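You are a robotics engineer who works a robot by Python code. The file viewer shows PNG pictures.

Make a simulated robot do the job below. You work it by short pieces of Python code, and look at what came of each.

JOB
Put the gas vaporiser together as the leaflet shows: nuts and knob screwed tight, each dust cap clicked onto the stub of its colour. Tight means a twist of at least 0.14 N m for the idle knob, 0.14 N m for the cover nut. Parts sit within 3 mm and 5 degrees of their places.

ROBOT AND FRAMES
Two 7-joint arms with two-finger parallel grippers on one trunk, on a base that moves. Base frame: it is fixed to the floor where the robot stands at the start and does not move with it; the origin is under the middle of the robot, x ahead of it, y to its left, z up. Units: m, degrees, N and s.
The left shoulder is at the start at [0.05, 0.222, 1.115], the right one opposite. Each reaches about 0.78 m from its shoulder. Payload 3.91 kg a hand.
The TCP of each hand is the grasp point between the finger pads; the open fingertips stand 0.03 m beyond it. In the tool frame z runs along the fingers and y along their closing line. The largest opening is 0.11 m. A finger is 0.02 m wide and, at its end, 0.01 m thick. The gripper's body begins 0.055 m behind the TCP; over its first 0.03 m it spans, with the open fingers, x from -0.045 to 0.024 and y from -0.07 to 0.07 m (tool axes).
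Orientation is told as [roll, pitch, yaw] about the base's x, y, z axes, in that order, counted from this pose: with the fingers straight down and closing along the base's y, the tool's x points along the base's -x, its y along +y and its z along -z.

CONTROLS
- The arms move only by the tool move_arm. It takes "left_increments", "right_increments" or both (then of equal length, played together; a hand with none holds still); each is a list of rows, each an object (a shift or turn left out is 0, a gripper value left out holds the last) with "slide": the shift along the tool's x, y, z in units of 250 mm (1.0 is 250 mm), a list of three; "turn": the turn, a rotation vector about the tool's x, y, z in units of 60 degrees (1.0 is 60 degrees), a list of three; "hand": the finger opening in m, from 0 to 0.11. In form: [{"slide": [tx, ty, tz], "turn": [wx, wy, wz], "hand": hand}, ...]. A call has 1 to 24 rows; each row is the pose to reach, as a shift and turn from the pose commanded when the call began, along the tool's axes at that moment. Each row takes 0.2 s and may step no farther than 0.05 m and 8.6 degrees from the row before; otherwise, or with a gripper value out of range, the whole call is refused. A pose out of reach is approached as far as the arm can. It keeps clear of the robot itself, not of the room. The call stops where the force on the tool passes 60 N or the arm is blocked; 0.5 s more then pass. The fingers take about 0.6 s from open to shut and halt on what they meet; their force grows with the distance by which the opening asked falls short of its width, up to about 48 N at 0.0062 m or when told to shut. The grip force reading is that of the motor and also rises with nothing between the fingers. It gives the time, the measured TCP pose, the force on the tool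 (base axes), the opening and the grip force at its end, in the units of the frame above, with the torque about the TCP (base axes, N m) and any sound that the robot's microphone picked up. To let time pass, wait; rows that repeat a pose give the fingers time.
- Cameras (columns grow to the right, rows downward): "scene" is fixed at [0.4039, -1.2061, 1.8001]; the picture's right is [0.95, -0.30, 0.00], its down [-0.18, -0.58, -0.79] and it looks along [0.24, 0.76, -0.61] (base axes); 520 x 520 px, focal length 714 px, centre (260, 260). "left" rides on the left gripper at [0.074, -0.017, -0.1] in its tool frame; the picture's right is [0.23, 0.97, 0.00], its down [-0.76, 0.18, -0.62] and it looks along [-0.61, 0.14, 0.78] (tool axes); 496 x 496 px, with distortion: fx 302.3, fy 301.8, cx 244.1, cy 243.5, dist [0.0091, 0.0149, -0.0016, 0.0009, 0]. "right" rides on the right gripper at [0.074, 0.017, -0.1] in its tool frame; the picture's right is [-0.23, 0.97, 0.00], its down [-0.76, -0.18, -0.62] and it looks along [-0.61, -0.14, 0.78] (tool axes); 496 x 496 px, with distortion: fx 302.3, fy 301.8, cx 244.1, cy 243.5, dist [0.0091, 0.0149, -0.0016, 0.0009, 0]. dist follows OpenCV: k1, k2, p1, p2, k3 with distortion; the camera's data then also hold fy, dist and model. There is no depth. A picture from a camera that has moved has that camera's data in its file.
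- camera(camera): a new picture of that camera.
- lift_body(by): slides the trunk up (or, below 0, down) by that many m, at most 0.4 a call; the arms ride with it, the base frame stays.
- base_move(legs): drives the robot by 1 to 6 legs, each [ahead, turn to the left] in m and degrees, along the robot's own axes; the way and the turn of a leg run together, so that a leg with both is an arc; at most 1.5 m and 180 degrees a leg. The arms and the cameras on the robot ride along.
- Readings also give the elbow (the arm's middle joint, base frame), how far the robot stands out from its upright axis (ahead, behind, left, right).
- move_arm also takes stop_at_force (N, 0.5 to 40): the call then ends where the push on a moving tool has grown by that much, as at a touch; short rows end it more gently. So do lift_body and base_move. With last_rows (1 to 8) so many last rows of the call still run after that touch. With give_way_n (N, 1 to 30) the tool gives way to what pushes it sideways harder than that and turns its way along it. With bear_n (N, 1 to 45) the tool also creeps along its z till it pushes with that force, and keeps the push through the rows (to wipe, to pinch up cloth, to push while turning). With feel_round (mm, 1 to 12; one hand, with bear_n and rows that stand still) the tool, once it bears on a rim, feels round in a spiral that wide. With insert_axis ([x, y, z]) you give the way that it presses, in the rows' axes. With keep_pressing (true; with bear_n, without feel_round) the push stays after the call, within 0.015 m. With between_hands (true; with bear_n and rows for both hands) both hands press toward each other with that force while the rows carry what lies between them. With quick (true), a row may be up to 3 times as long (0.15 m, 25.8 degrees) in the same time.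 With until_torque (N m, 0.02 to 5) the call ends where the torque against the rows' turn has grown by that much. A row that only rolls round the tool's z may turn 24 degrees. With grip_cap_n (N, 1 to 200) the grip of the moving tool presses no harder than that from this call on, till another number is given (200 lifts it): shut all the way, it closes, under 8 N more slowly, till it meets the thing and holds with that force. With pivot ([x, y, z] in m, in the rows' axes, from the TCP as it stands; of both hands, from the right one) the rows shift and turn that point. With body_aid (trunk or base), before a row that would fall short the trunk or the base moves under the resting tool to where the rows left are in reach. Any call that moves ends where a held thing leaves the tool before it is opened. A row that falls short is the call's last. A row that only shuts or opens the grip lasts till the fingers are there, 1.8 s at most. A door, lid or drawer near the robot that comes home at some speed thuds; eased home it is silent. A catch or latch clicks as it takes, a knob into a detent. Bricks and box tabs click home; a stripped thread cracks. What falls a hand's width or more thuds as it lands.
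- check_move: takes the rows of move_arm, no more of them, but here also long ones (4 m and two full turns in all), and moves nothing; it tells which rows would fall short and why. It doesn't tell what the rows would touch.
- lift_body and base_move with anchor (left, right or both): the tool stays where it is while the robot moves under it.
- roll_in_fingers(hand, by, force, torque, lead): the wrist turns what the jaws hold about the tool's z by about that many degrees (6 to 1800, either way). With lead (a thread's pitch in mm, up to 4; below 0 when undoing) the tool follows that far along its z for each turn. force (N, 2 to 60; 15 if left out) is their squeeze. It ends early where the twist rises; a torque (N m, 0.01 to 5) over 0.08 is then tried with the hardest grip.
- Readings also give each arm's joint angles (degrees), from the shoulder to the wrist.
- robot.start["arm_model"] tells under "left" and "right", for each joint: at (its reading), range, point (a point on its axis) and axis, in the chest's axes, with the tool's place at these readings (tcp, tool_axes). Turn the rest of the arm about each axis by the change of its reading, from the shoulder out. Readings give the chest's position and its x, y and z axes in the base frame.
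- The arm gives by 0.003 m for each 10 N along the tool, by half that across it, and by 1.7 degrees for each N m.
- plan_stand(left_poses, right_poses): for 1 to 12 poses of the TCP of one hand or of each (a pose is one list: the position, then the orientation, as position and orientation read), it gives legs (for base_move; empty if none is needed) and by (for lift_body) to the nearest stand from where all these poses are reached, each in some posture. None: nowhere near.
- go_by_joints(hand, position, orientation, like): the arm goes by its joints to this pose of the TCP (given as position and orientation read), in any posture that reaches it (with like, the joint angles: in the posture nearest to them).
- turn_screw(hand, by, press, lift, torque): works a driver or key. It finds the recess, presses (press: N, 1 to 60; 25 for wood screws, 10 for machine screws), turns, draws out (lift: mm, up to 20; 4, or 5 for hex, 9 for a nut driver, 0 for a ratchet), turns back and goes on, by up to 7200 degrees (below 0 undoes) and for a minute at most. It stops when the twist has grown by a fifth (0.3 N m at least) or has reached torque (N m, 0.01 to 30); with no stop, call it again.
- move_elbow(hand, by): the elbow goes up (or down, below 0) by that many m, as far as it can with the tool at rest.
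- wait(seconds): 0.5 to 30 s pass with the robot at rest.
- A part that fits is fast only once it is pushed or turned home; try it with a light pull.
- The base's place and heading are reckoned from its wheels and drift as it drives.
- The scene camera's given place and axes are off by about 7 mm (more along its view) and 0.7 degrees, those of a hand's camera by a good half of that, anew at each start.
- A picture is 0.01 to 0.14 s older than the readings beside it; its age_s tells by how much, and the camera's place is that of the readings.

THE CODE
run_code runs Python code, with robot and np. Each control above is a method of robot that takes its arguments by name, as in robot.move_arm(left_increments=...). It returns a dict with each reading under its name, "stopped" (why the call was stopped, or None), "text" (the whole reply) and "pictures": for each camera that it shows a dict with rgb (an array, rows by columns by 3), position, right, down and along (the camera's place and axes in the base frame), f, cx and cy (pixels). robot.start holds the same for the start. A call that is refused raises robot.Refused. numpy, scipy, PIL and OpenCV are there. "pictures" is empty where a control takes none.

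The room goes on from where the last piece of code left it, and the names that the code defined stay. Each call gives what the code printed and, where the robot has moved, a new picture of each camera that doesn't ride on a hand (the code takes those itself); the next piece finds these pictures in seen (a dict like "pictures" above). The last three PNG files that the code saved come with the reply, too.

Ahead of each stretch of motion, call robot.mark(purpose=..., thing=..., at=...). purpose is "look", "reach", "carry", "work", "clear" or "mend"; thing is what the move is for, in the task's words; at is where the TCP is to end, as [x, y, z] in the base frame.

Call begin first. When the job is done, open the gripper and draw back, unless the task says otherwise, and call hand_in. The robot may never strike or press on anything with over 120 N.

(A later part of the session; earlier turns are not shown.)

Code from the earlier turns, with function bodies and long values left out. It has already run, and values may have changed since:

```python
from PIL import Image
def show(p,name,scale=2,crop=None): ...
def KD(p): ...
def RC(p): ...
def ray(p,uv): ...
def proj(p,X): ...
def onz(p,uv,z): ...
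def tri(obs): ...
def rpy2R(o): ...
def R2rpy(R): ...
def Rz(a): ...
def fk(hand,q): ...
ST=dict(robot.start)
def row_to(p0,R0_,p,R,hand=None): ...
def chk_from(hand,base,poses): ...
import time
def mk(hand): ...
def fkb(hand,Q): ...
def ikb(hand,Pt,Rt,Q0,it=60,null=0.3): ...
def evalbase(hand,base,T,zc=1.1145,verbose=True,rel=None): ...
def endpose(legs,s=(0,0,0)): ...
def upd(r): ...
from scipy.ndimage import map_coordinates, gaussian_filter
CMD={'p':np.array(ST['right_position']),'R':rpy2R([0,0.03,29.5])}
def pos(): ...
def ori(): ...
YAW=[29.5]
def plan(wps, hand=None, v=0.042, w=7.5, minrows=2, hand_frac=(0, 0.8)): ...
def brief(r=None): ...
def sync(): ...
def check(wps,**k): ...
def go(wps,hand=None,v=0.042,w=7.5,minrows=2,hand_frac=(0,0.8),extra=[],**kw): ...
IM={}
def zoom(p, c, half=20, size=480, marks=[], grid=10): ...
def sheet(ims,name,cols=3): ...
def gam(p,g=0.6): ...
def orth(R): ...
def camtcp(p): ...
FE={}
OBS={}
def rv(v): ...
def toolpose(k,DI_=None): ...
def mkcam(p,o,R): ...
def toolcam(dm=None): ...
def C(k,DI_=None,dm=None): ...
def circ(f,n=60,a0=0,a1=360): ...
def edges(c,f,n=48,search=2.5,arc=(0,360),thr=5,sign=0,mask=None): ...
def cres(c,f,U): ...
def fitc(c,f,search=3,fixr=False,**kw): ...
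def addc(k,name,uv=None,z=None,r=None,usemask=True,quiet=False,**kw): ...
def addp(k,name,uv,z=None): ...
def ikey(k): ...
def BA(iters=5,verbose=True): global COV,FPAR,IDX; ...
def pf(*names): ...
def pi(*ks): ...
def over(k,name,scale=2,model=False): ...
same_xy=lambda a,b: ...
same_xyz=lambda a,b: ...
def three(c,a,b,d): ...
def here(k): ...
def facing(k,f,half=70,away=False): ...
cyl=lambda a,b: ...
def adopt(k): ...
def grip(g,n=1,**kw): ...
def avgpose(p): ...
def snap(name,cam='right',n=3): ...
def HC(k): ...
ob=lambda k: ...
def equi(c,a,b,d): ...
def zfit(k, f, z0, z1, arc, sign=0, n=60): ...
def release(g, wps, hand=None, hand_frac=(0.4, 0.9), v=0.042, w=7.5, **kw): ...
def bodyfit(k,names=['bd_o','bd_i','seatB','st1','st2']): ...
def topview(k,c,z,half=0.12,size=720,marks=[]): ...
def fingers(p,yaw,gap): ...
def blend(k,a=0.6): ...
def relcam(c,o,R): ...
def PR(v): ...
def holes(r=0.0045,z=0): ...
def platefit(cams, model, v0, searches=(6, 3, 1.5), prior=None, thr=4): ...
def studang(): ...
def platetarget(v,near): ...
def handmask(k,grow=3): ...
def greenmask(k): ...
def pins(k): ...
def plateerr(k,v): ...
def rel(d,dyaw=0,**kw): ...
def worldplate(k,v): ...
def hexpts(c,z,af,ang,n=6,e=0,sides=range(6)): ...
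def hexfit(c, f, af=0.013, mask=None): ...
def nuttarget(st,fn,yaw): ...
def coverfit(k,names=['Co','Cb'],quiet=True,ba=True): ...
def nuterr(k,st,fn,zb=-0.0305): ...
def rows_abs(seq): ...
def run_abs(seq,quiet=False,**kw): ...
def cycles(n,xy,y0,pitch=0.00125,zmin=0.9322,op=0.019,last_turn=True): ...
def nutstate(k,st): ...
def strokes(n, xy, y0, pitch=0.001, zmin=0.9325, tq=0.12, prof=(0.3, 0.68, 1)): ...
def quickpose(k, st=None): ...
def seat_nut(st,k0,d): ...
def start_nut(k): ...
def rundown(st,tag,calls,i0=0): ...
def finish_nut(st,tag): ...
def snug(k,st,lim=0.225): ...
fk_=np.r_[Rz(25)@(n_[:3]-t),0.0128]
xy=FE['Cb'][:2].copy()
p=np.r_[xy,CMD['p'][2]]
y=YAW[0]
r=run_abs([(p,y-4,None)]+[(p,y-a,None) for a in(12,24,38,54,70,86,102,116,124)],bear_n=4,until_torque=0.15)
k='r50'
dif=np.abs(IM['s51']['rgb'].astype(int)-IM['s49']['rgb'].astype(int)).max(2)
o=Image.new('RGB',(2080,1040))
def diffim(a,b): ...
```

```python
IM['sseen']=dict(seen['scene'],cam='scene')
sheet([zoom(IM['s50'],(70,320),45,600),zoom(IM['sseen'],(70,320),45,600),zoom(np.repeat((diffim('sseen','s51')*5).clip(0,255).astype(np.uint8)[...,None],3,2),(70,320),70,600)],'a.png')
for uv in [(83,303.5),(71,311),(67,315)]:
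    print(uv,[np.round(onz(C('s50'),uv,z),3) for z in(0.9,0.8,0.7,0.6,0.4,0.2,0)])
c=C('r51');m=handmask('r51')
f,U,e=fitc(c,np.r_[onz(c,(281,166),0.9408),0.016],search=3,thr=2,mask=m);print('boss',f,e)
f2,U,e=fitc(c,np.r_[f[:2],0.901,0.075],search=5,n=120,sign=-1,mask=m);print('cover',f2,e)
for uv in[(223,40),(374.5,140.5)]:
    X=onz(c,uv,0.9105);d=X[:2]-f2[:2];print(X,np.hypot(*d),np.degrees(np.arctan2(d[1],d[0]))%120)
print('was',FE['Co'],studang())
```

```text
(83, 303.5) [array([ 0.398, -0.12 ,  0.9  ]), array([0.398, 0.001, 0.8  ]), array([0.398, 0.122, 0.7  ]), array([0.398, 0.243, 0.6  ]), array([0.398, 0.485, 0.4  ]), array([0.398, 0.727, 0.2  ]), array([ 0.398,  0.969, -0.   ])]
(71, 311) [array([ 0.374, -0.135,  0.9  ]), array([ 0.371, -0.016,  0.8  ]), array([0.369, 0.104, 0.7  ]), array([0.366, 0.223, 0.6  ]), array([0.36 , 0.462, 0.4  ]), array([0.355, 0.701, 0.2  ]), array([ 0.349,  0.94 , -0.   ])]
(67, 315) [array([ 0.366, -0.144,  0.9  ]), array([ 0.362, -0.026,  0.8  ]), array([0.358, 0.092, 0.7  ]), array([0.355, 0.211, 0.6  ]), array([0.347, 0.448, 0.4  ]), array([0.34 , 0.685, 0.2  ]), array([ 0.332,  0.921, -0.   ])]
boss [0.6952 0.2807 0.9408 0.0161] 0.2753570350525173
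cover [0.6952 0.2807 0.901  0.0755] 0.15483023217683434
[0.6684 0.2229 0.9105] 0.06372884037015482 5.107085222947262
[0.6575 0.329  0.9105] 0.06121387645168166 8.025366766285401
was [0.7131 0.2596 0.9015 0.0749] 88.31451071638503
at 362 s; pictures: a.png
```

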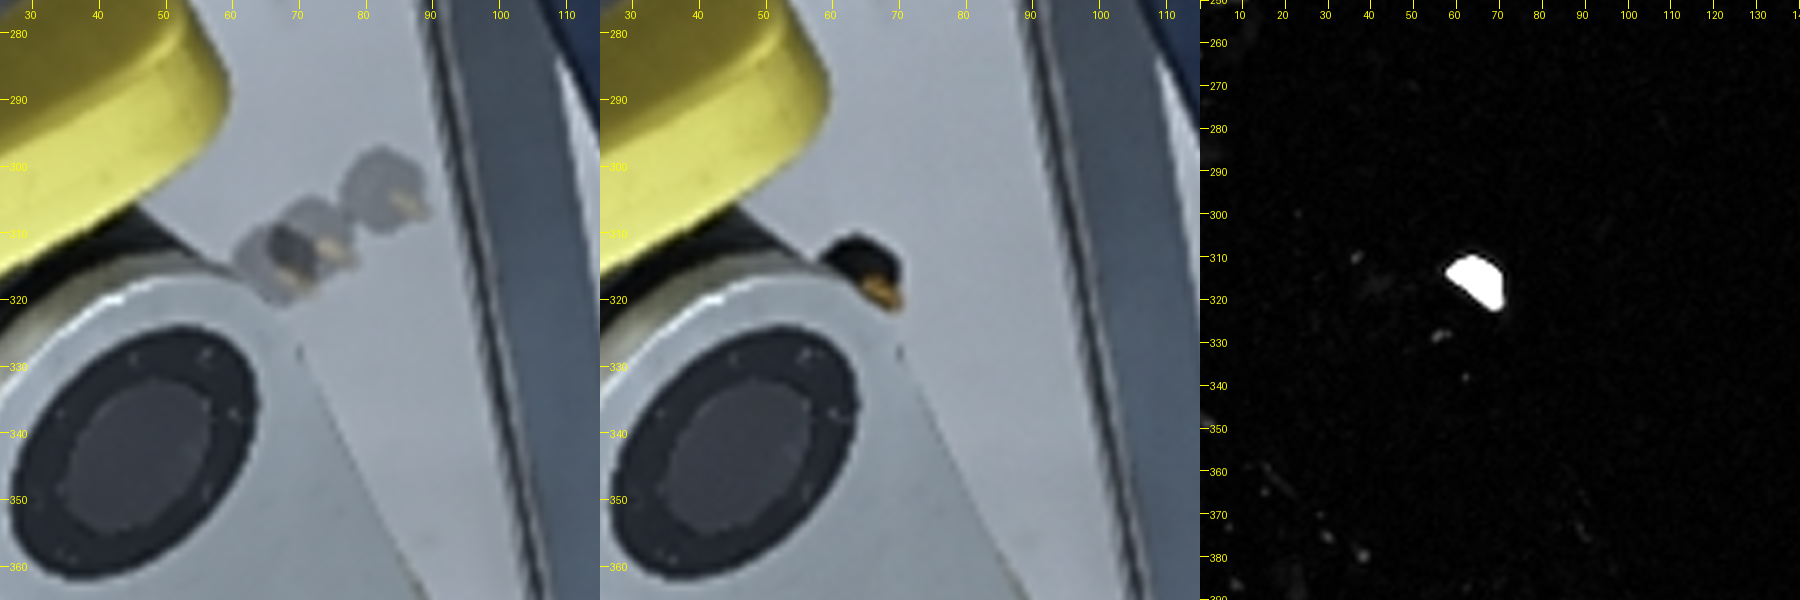

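```python
sync();ST['right_finger_gap']=0.0;p=CMD['p'];print(YAW)
robot.mark(purpose='mend',thing='idle knob',at=[0.39,-0.49,1.08])
wp=[[0.72,0.18,1.03,28],[0.745,-0.15,1.06,-55],[0.70,-0.35,1.07,-105]]
check(wp)
r=go(wp,hand=0.11,w=8.2)
wp=[[0.56,-0.46,1.08,-155],[0.39,-0.49,1.08,-210]]
check(wp)
if not r['stopped']: r=go(wp,w=8.2)
show(snap('r52'),'right.png')
```

```text
[np.float64(48.400000000000006)]
23 every row is in reach
t 366.2 pos [0.7013, -0.3525, 1.0702] ori [0.2, -0.2, -105.2] F [0.6, -0.9, -0.6] M [0.01, -0.03, 0.01] gap 0.1099 gf 0.1 
  q [95.9, 119.6, -86.0, 114.5, -89.1, 99.6, -50.5] elbow [0.4327, -0.4499, 1.2122] chest [0.261, 0.0166, 1.225] meas-cmd mm [ 1.3 -2.5  0.2]
  stopped: None ["right joints allow a turn about the tool's z of: [220.0, -120.0]"]
16 right hand would fall short: row 8, 9, 10, 11, 12, 13, 14, 15, 16 (row 8: joint 2, 6 at its end (1 is at the shoulder); short by 0.012 m and 4.0 degrees; another posture of the arm reaches the last pose; with body_aid the robot looks for a place from which the rows are in reach)
t 368.3 pos [0.5644, -0.4617, 1.0831] ori [0.4, -0.1, -154.7] F [0.1, 0.5, 0.0] M [0.0, 0.02, 0.0] gap 0.1099 gf 0.0 
  q [108.9, 146.6, -79.4, 115.6, -96.2, 115.5, -29.7] elbow [0.3054, -0.42, 1.1492] chest [0.261, 0.0166, 1.2239] meas-cmd mm [174.4  28.3   3.1]
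  stopped: None ['right hand out of reach, approached as far as the arm can: row 8 (row 8: joint 2, 6 at its end (1 is at the shoulder); short by 0.021 m and 7.0 degrees)', "right joints allow a turn about the tool's z of: [200.0, -140.0]"]
at 368 s; pictures: scene, right.png
```

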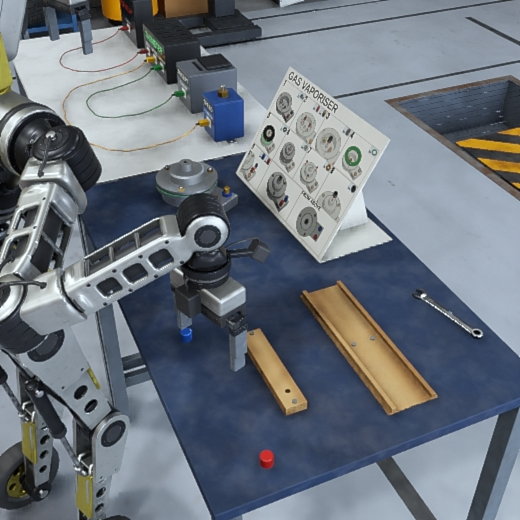

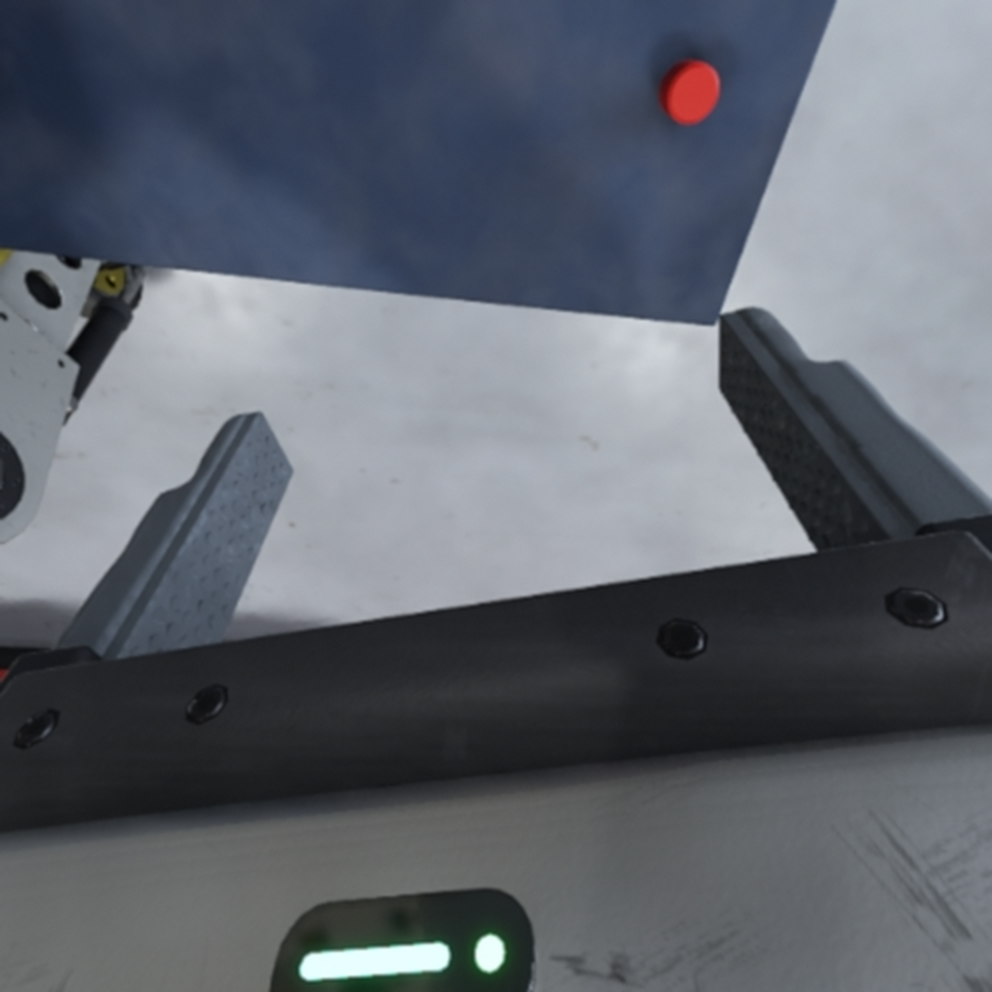

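```python
sync();print(YAW)
for wp in [[[0.56,-0.56,1.02,-190],[0.47,-0.66,0.98,-235]],[[0.58,-0.58,1.0,-190],[0.49,-0.68,0.95,-245]],[[0.58,-0.58,1.0,-190],[0.45,-0.68,0.92,-245]]]:
    YAW[0]=-154.7;check(wp)
def left_rows(p1,yaw1,n,y0=None):
    p0=np.array(ST['left_position']);o=ST['left_orientation'];R0_=rpy2R(o);y0=o[2] if y0 is None else y0
    i=np.arange(n);sp=np.minimum(1,np.minimum(i+1,n-i)*0.4);u=np.cumsum(sp)/sp.sum()
    return [row_to(p0,R0_,p0+(np.array(p1)-p0)*a,rpy2R([0,0,y0+(yaw1-y0)*a])) for a in u]
print(robot.check_move(left_increments=left_rows([0.34,0.5,1.1],-115,20))['text'])
print(onz(C('r52'),[(70,135),(150,315),(110,320),(0,280),(0,320),(360,165),(410,275)],0))
```

```text
[np.float64(-154.7)]
13 every row is in reach
14 every row is in reach
14 every row is in reach
every row is in reach
[[ 0.1036  0.1212  0.    ]
 [-0.9492 -0.2037  0.    ]
 [-1.05    0.0379  0.    ]
 [-0.807   0.5968  0.    ]
 [-1.1822  0.69    0.    ]
 [ 0.2272 -1.0314  0.    ]
 [-0.3056 -1.5805  0.    ]]
at 368 s; pictures: scene
```

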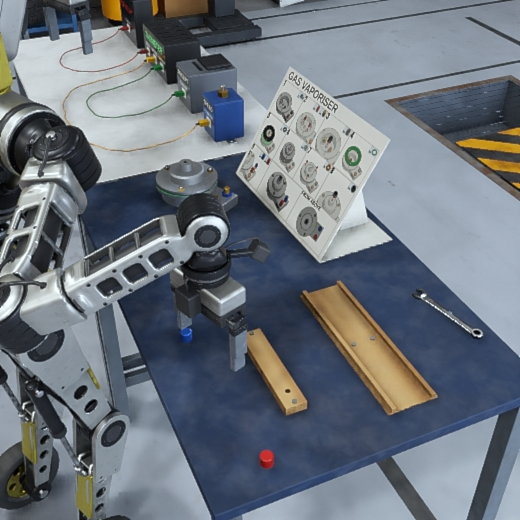

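```python
robot.mark(purpose='mend',thing='idle knob',at=[0.47,-0.66,0.98])
r=go([[0.56,-0.56,1.02,-192],[0.47,-0.66,0.98,-245]],w=8)
show(snap('r53'),'right.png',2.5)
```

```text
t 371.4 pos [0.4703, -0.6609, 0.9771] ori [-0.2, -0.1, 115.1] F [0.5, -0.3, 0.2] M [0.02, 0.01, 0.0] gap 0.1099 gf 0.1 
  q [105.3, 145.9, -90.0, 65.0, -104.9, 92.5, 13.1] elbow [0.3058, -0.4235, 1.1595] chest [0.262, 0.0162, 1.2233] meas-cmd mm [ 0.3 -0.9 -2.9]
  stopped: None ["right joints allow a turn about the tool's z of: [180.0, -180.0]"]
at 371 s; pictures: scene, right.png
```

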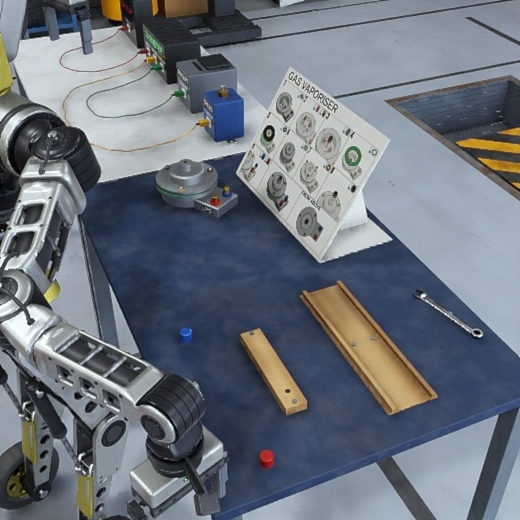

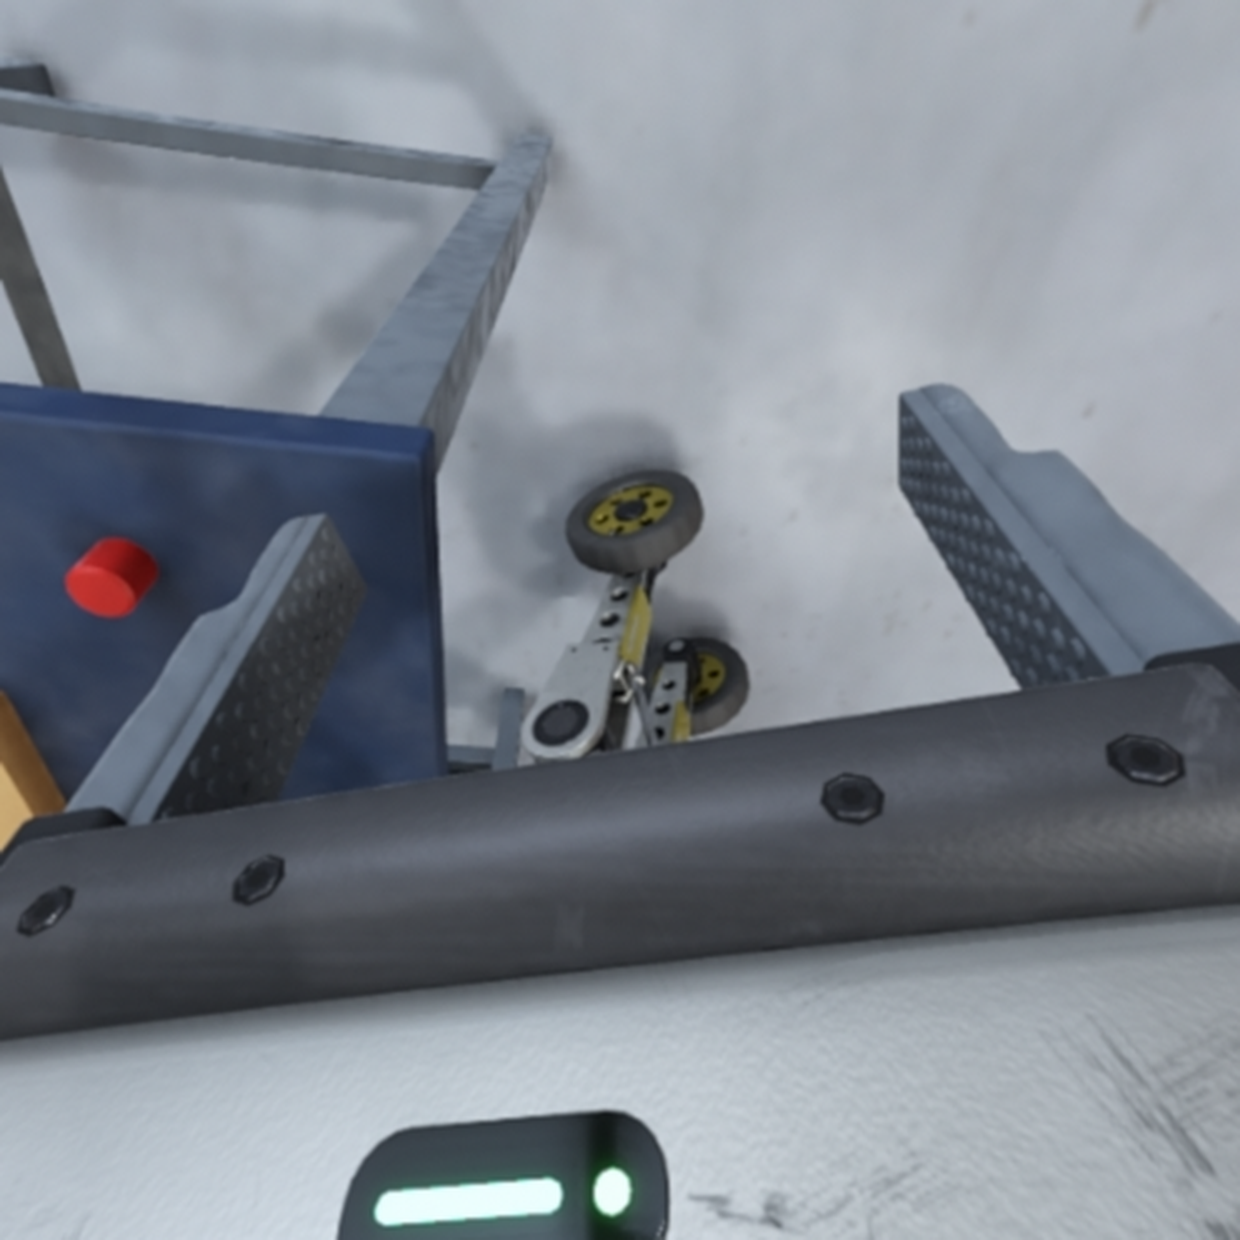

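```python
snap('s53','scene');snap('l53','left')
sheet([zoom(gam(IM['r53'],0.8),(245,245),75,1000)],'a.png')
sheet([topview(k,(0.4,0),0,1.0,600,marks=[[(0.41,0.386),(0.525,-0.6),(1.15,-0.53),(1.04,0.457)]]) for k in['r53','r52','s51','l51']],'b.png',2)
show((diffim('s53','s51')*6).clip(0,255).astype(np.uint8),'c.png',2)
```

```text
at 371 s; pictures: a.png, b.png, c.png
```

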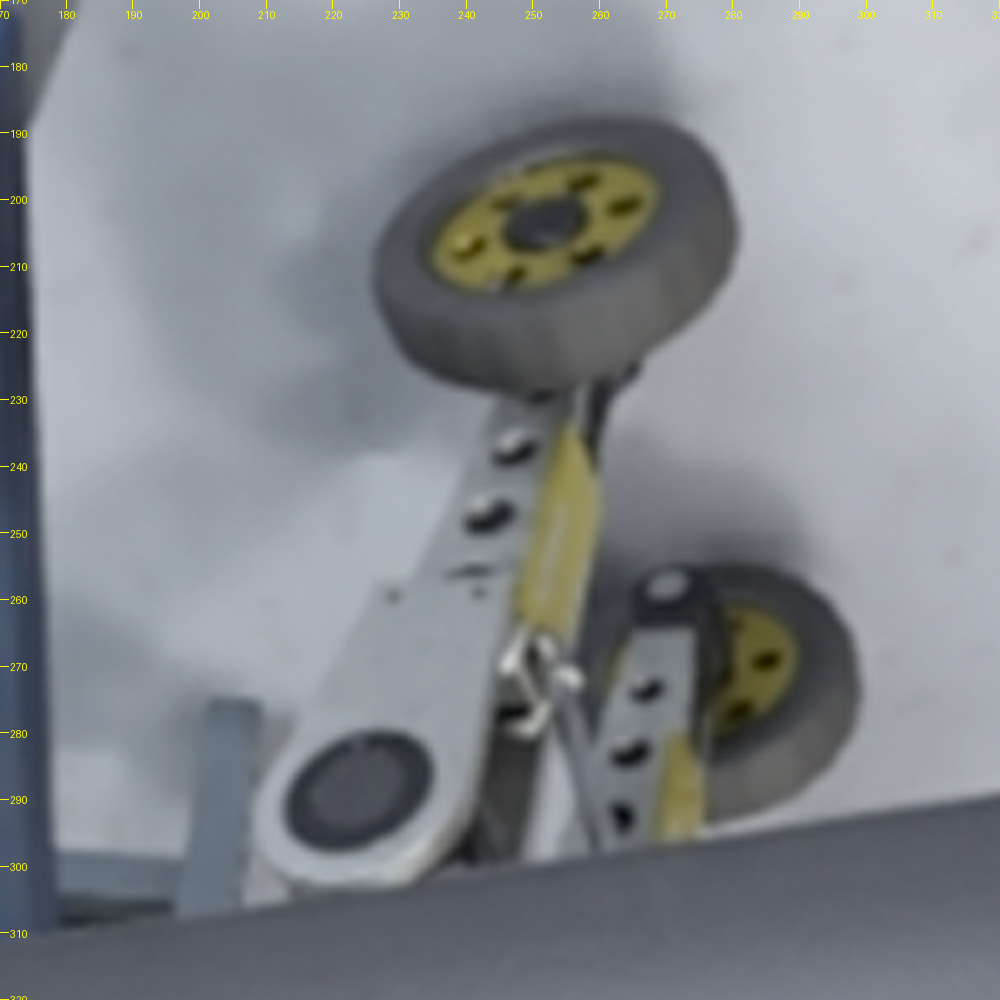

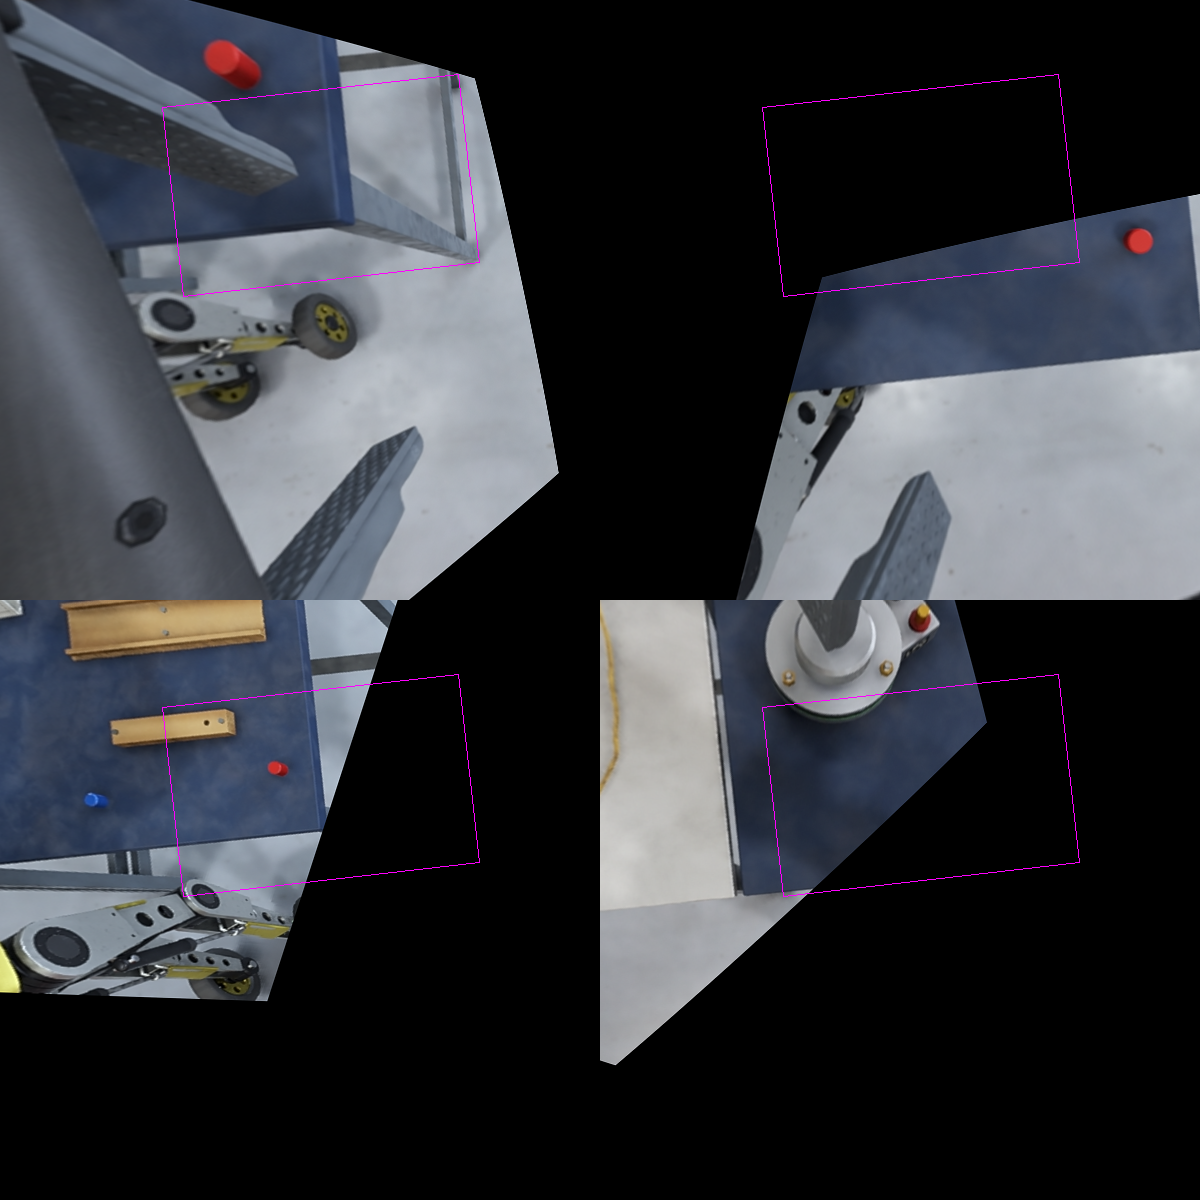

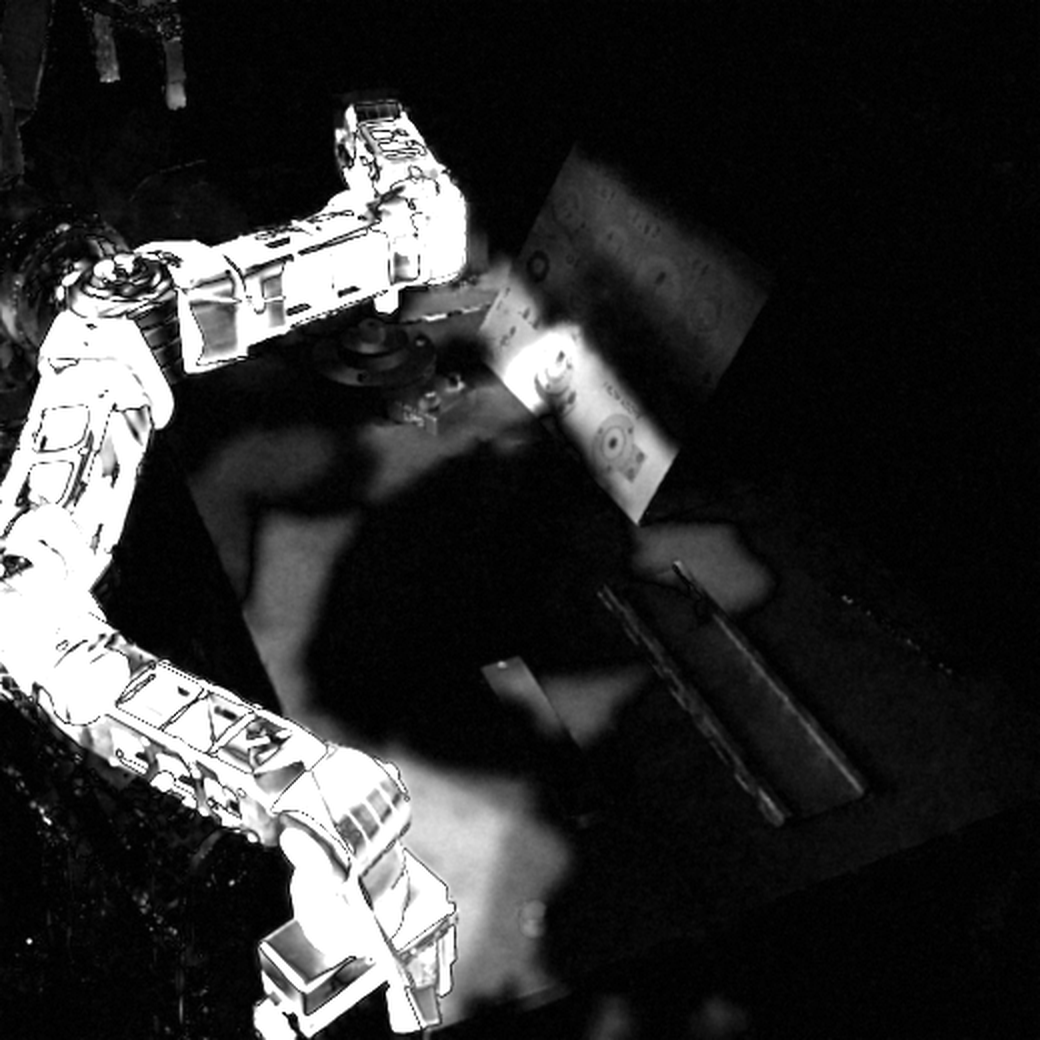

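```python
robot.mark(purpose='look',thing='idle knob',at=[0.50,0.34,1.2])
rows=left_rows([0.50,0.34,1.2],-115,19)
t=robot.check_move(left_increments=rows)['text'];print(t)
if 'every row' in t:
    r=upd(robot.move_arm(left_increments=rows));print(r['stopped'],ST['left_position'],ST['left_orientation'],ST['left_joint angles'],ST['left_elbow'])
    p=snap('l54','left');p['same']='l54';show(p,'left.png',2.5)
```

```text
every row is in reach
None [0.5003, 0.3396, 1.2005] [0.0, -0.1, -114.9] [112.4, 45.1, -83.7, 111.4, 113.6, -104.1, -74.2] [0.2793, 0.5076, 1.3129]
at 376 s; pictures: scene, left.png
```

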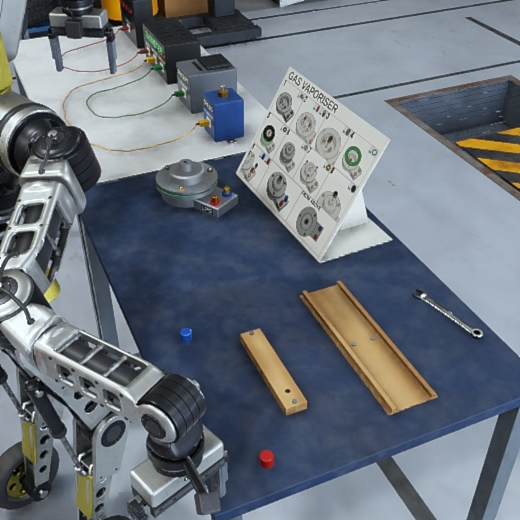

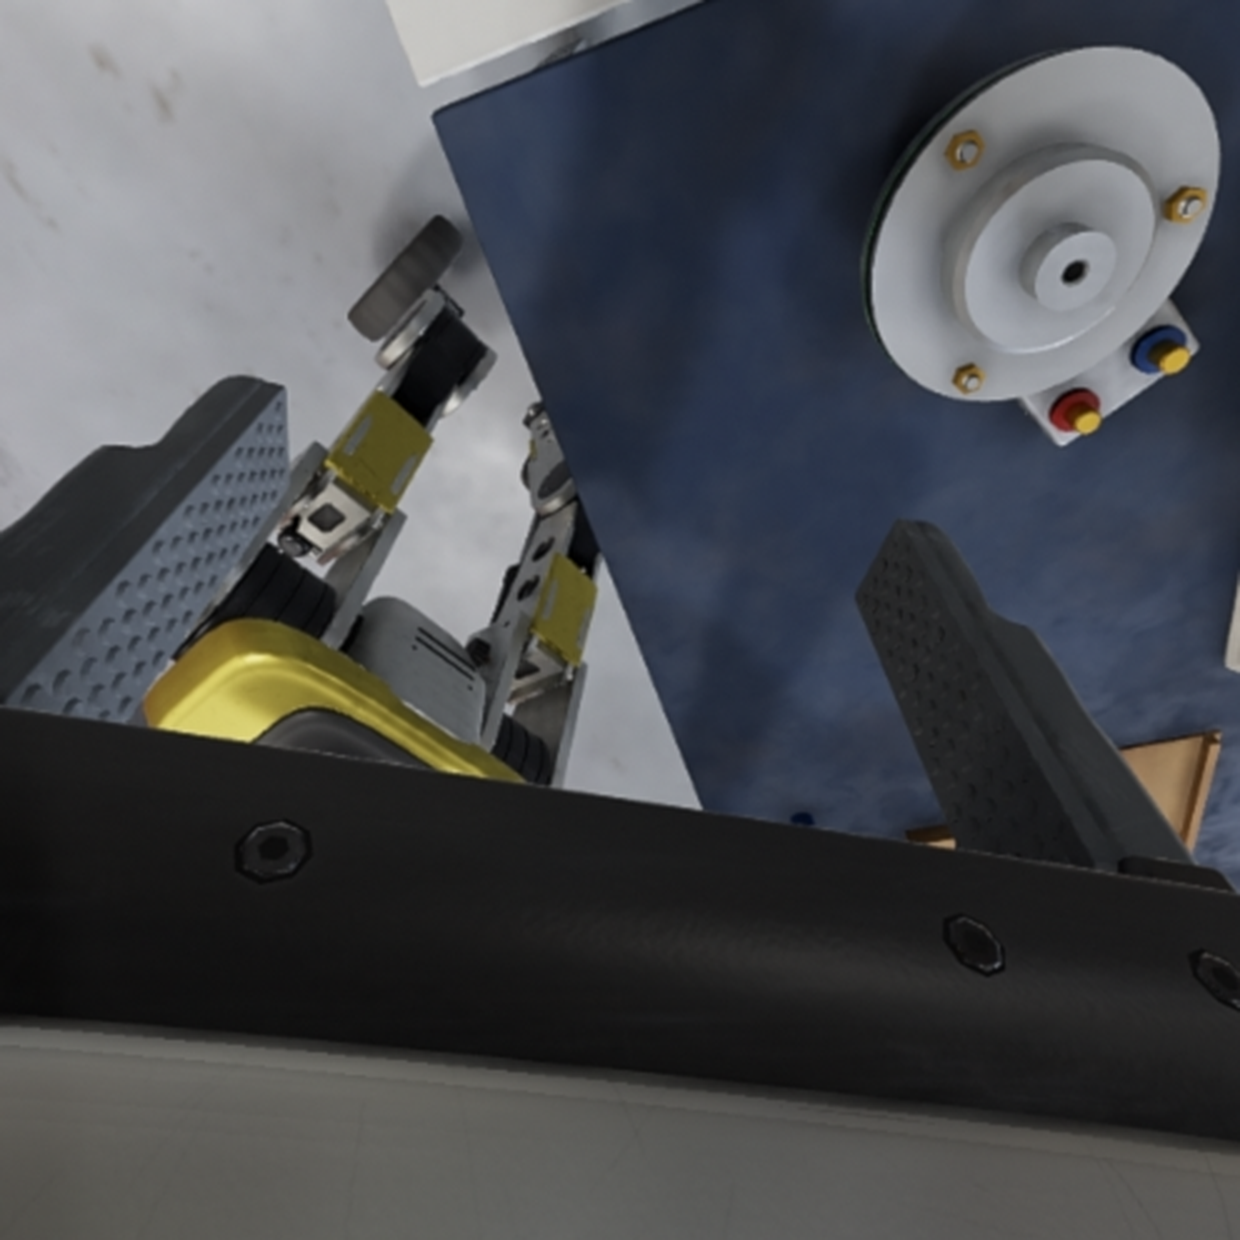

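```python
c=C('l54');mk_=[proj(c,onz(C('s50'),(64,316),z)) for z in np.arange(0.72,0.85,0.02)]
sheet([zoom(gam(IM['l54'],0.55),(205,275),45,1000,marks=[mk_])],'a.png')
sheet([zoom(gam(IM['s49'],0.6),(60,380),110,800,grid=20),zoom(gam(IM['s51'],0.6),(60,380),110,800,grid=20)],'b.png')
```

```text
at 376 s; pictures: a.png, b.png
```

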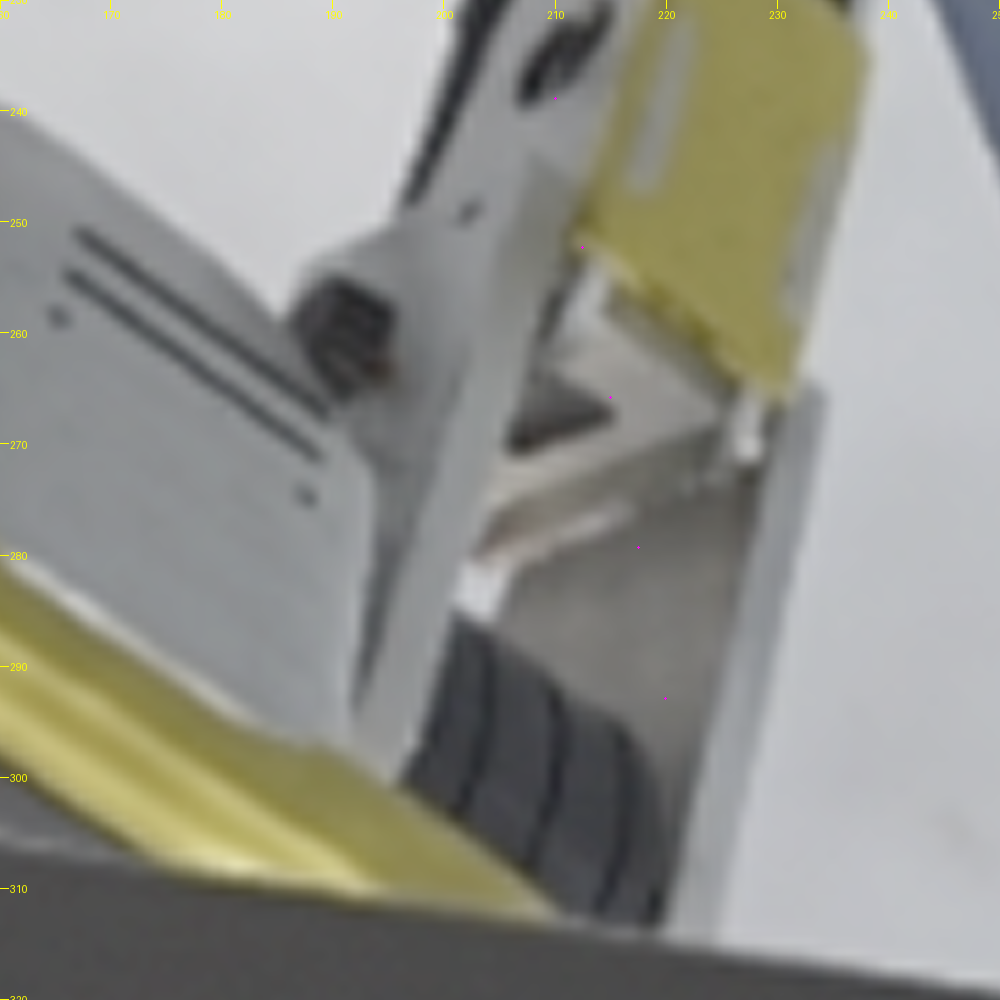

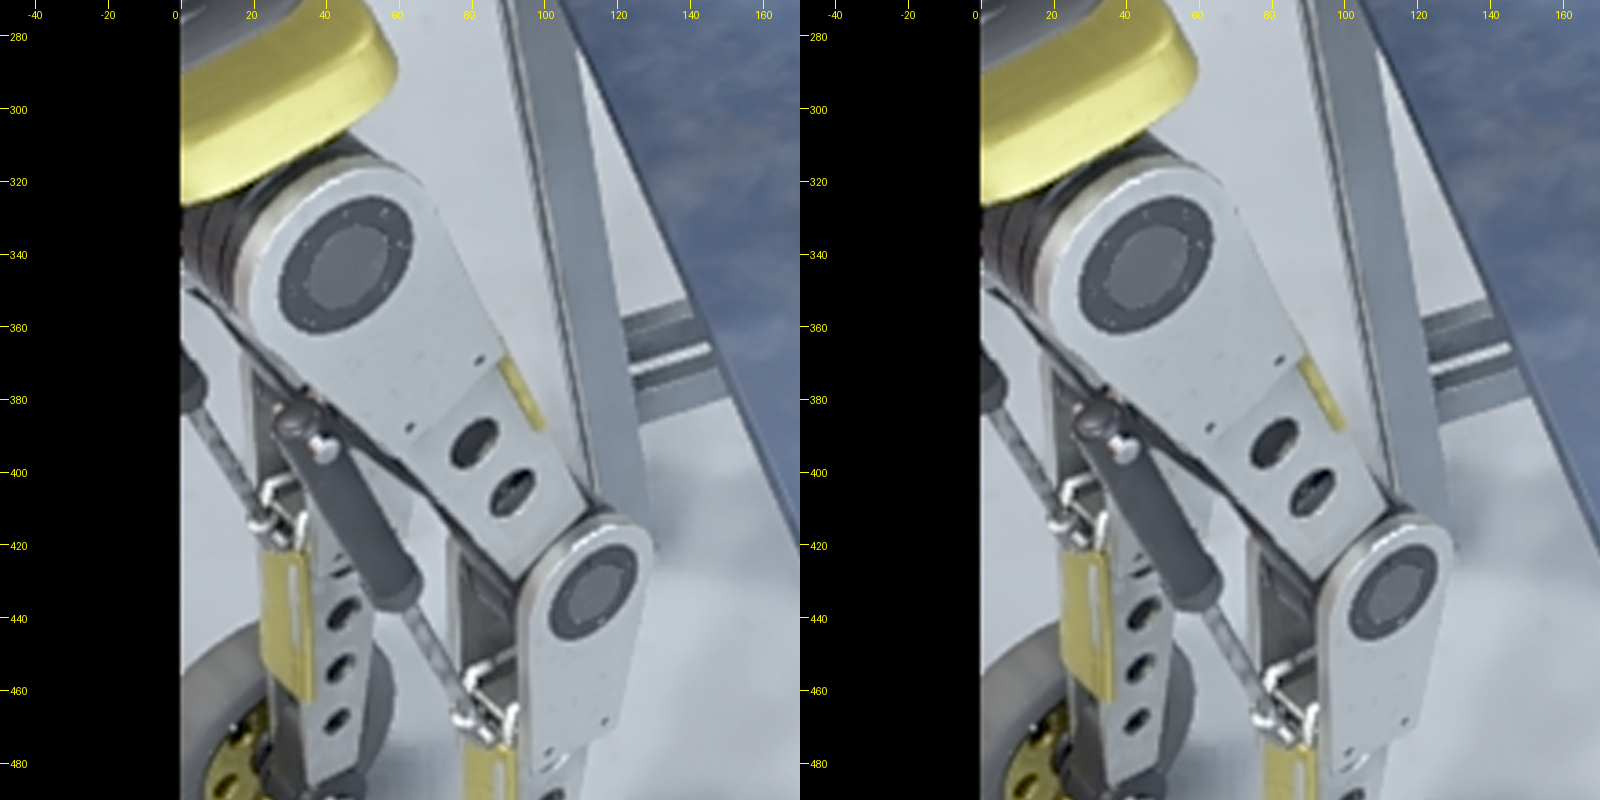

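```python
def base(): return np.array(ST['robot x, y, heading'])
def tolocal(X): b=base();return Rz(-b[2])@(np.array(X)-[b[0],b[1],0])
def toworld(X): b=base();return Rz(b[2])@np.array(X)+[b[0],b[1],0]
for z in(0.7,0.72,0.74,0.76,0.78): print(z,tolocal(onz(C('l54'),(191,260),z)),tolocal(onz(C('s50'),(64,316),z)))
robot.mark(purpose='mend',thing='idle knob',at=[0.08,-0.88,0.98])
r=upd(robot.base_move(legs=[[-0.45,0]]));print(r['text'])
p=snap('l55','left');p['same']='l55';show(p,'left.png',2);show(snap('r55'),'right.png')
sheet([zoom(gam(IM['l55'],0.55),(200,265),30,700)],'a.png')
```

```text
0.7 [-0.0459 -0.0878  0.7   ] [0.113  0.0212 0.7   ]
0.72 [-0.0305 -0.0774  0.72  ] [0.1021 0.0002 0.72  ]
0.74 [-0.0152 -0.0671  0.74  ] [ 0.0912 -0.0208  0.74  ]
0.76 [ 0.0002 -0.0567  0.76  ] [ 0.0802 -0.0418  0.76  ]
0.78 [ 0.0156 -0.0464  0.78  ] [ 0.0693 -0.0628  0.78  ]
clock: 378.5
left_position: [0.1184, 0.1209, 1.1996]
left_orientation: [0.0, -0.1, -115.0]
left_wrist_force: [0.2, -0.1, -1.0]
left_moment: [0.0, 0.0, -0.01]
left_finger_gap: 0.1101
left_finger_force: 0.1
left_joint angles: [112.4, 45.1, -83.7, 111.4, 113.6, -104.1, -74.2]
left_elbow: [-0.1024, 0.2906, 1.3115]
right_position: [0.087, -0.8783, 0.9773]
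right_orientation: [-0.1, -0.1, 115.1]
right_wrist_force: [-0.1, 0.2, 0.4]
right_moment: [0.0, 0.04, 0.01]
right_finger_gap: 0.1099
right_finger_force: 0.0
right_joint angles: [105.4, 146.0, -90.1, 65.2, -105.0, 92.4, 13.1]
right_elbow: [-0.0786, -0.6425, 1.1601]
trunk travel left (down, up): [-0.466, 0.016]
robot x, y, heading: [-0.1211, -0.2043, 29.4]
stands out: [0.442, 0.293, 0.48, 0.792]
chest position: [-0.1216, -0.2007, 1.2233]
chest axes: [[0.8716, 0.4901, -0.001], [-0.4901, 0.8716, 0.0], [0.0008, 0.0005, 1.0]]
at 378 s; pictures: scene, left.png, right.png, a.png
```

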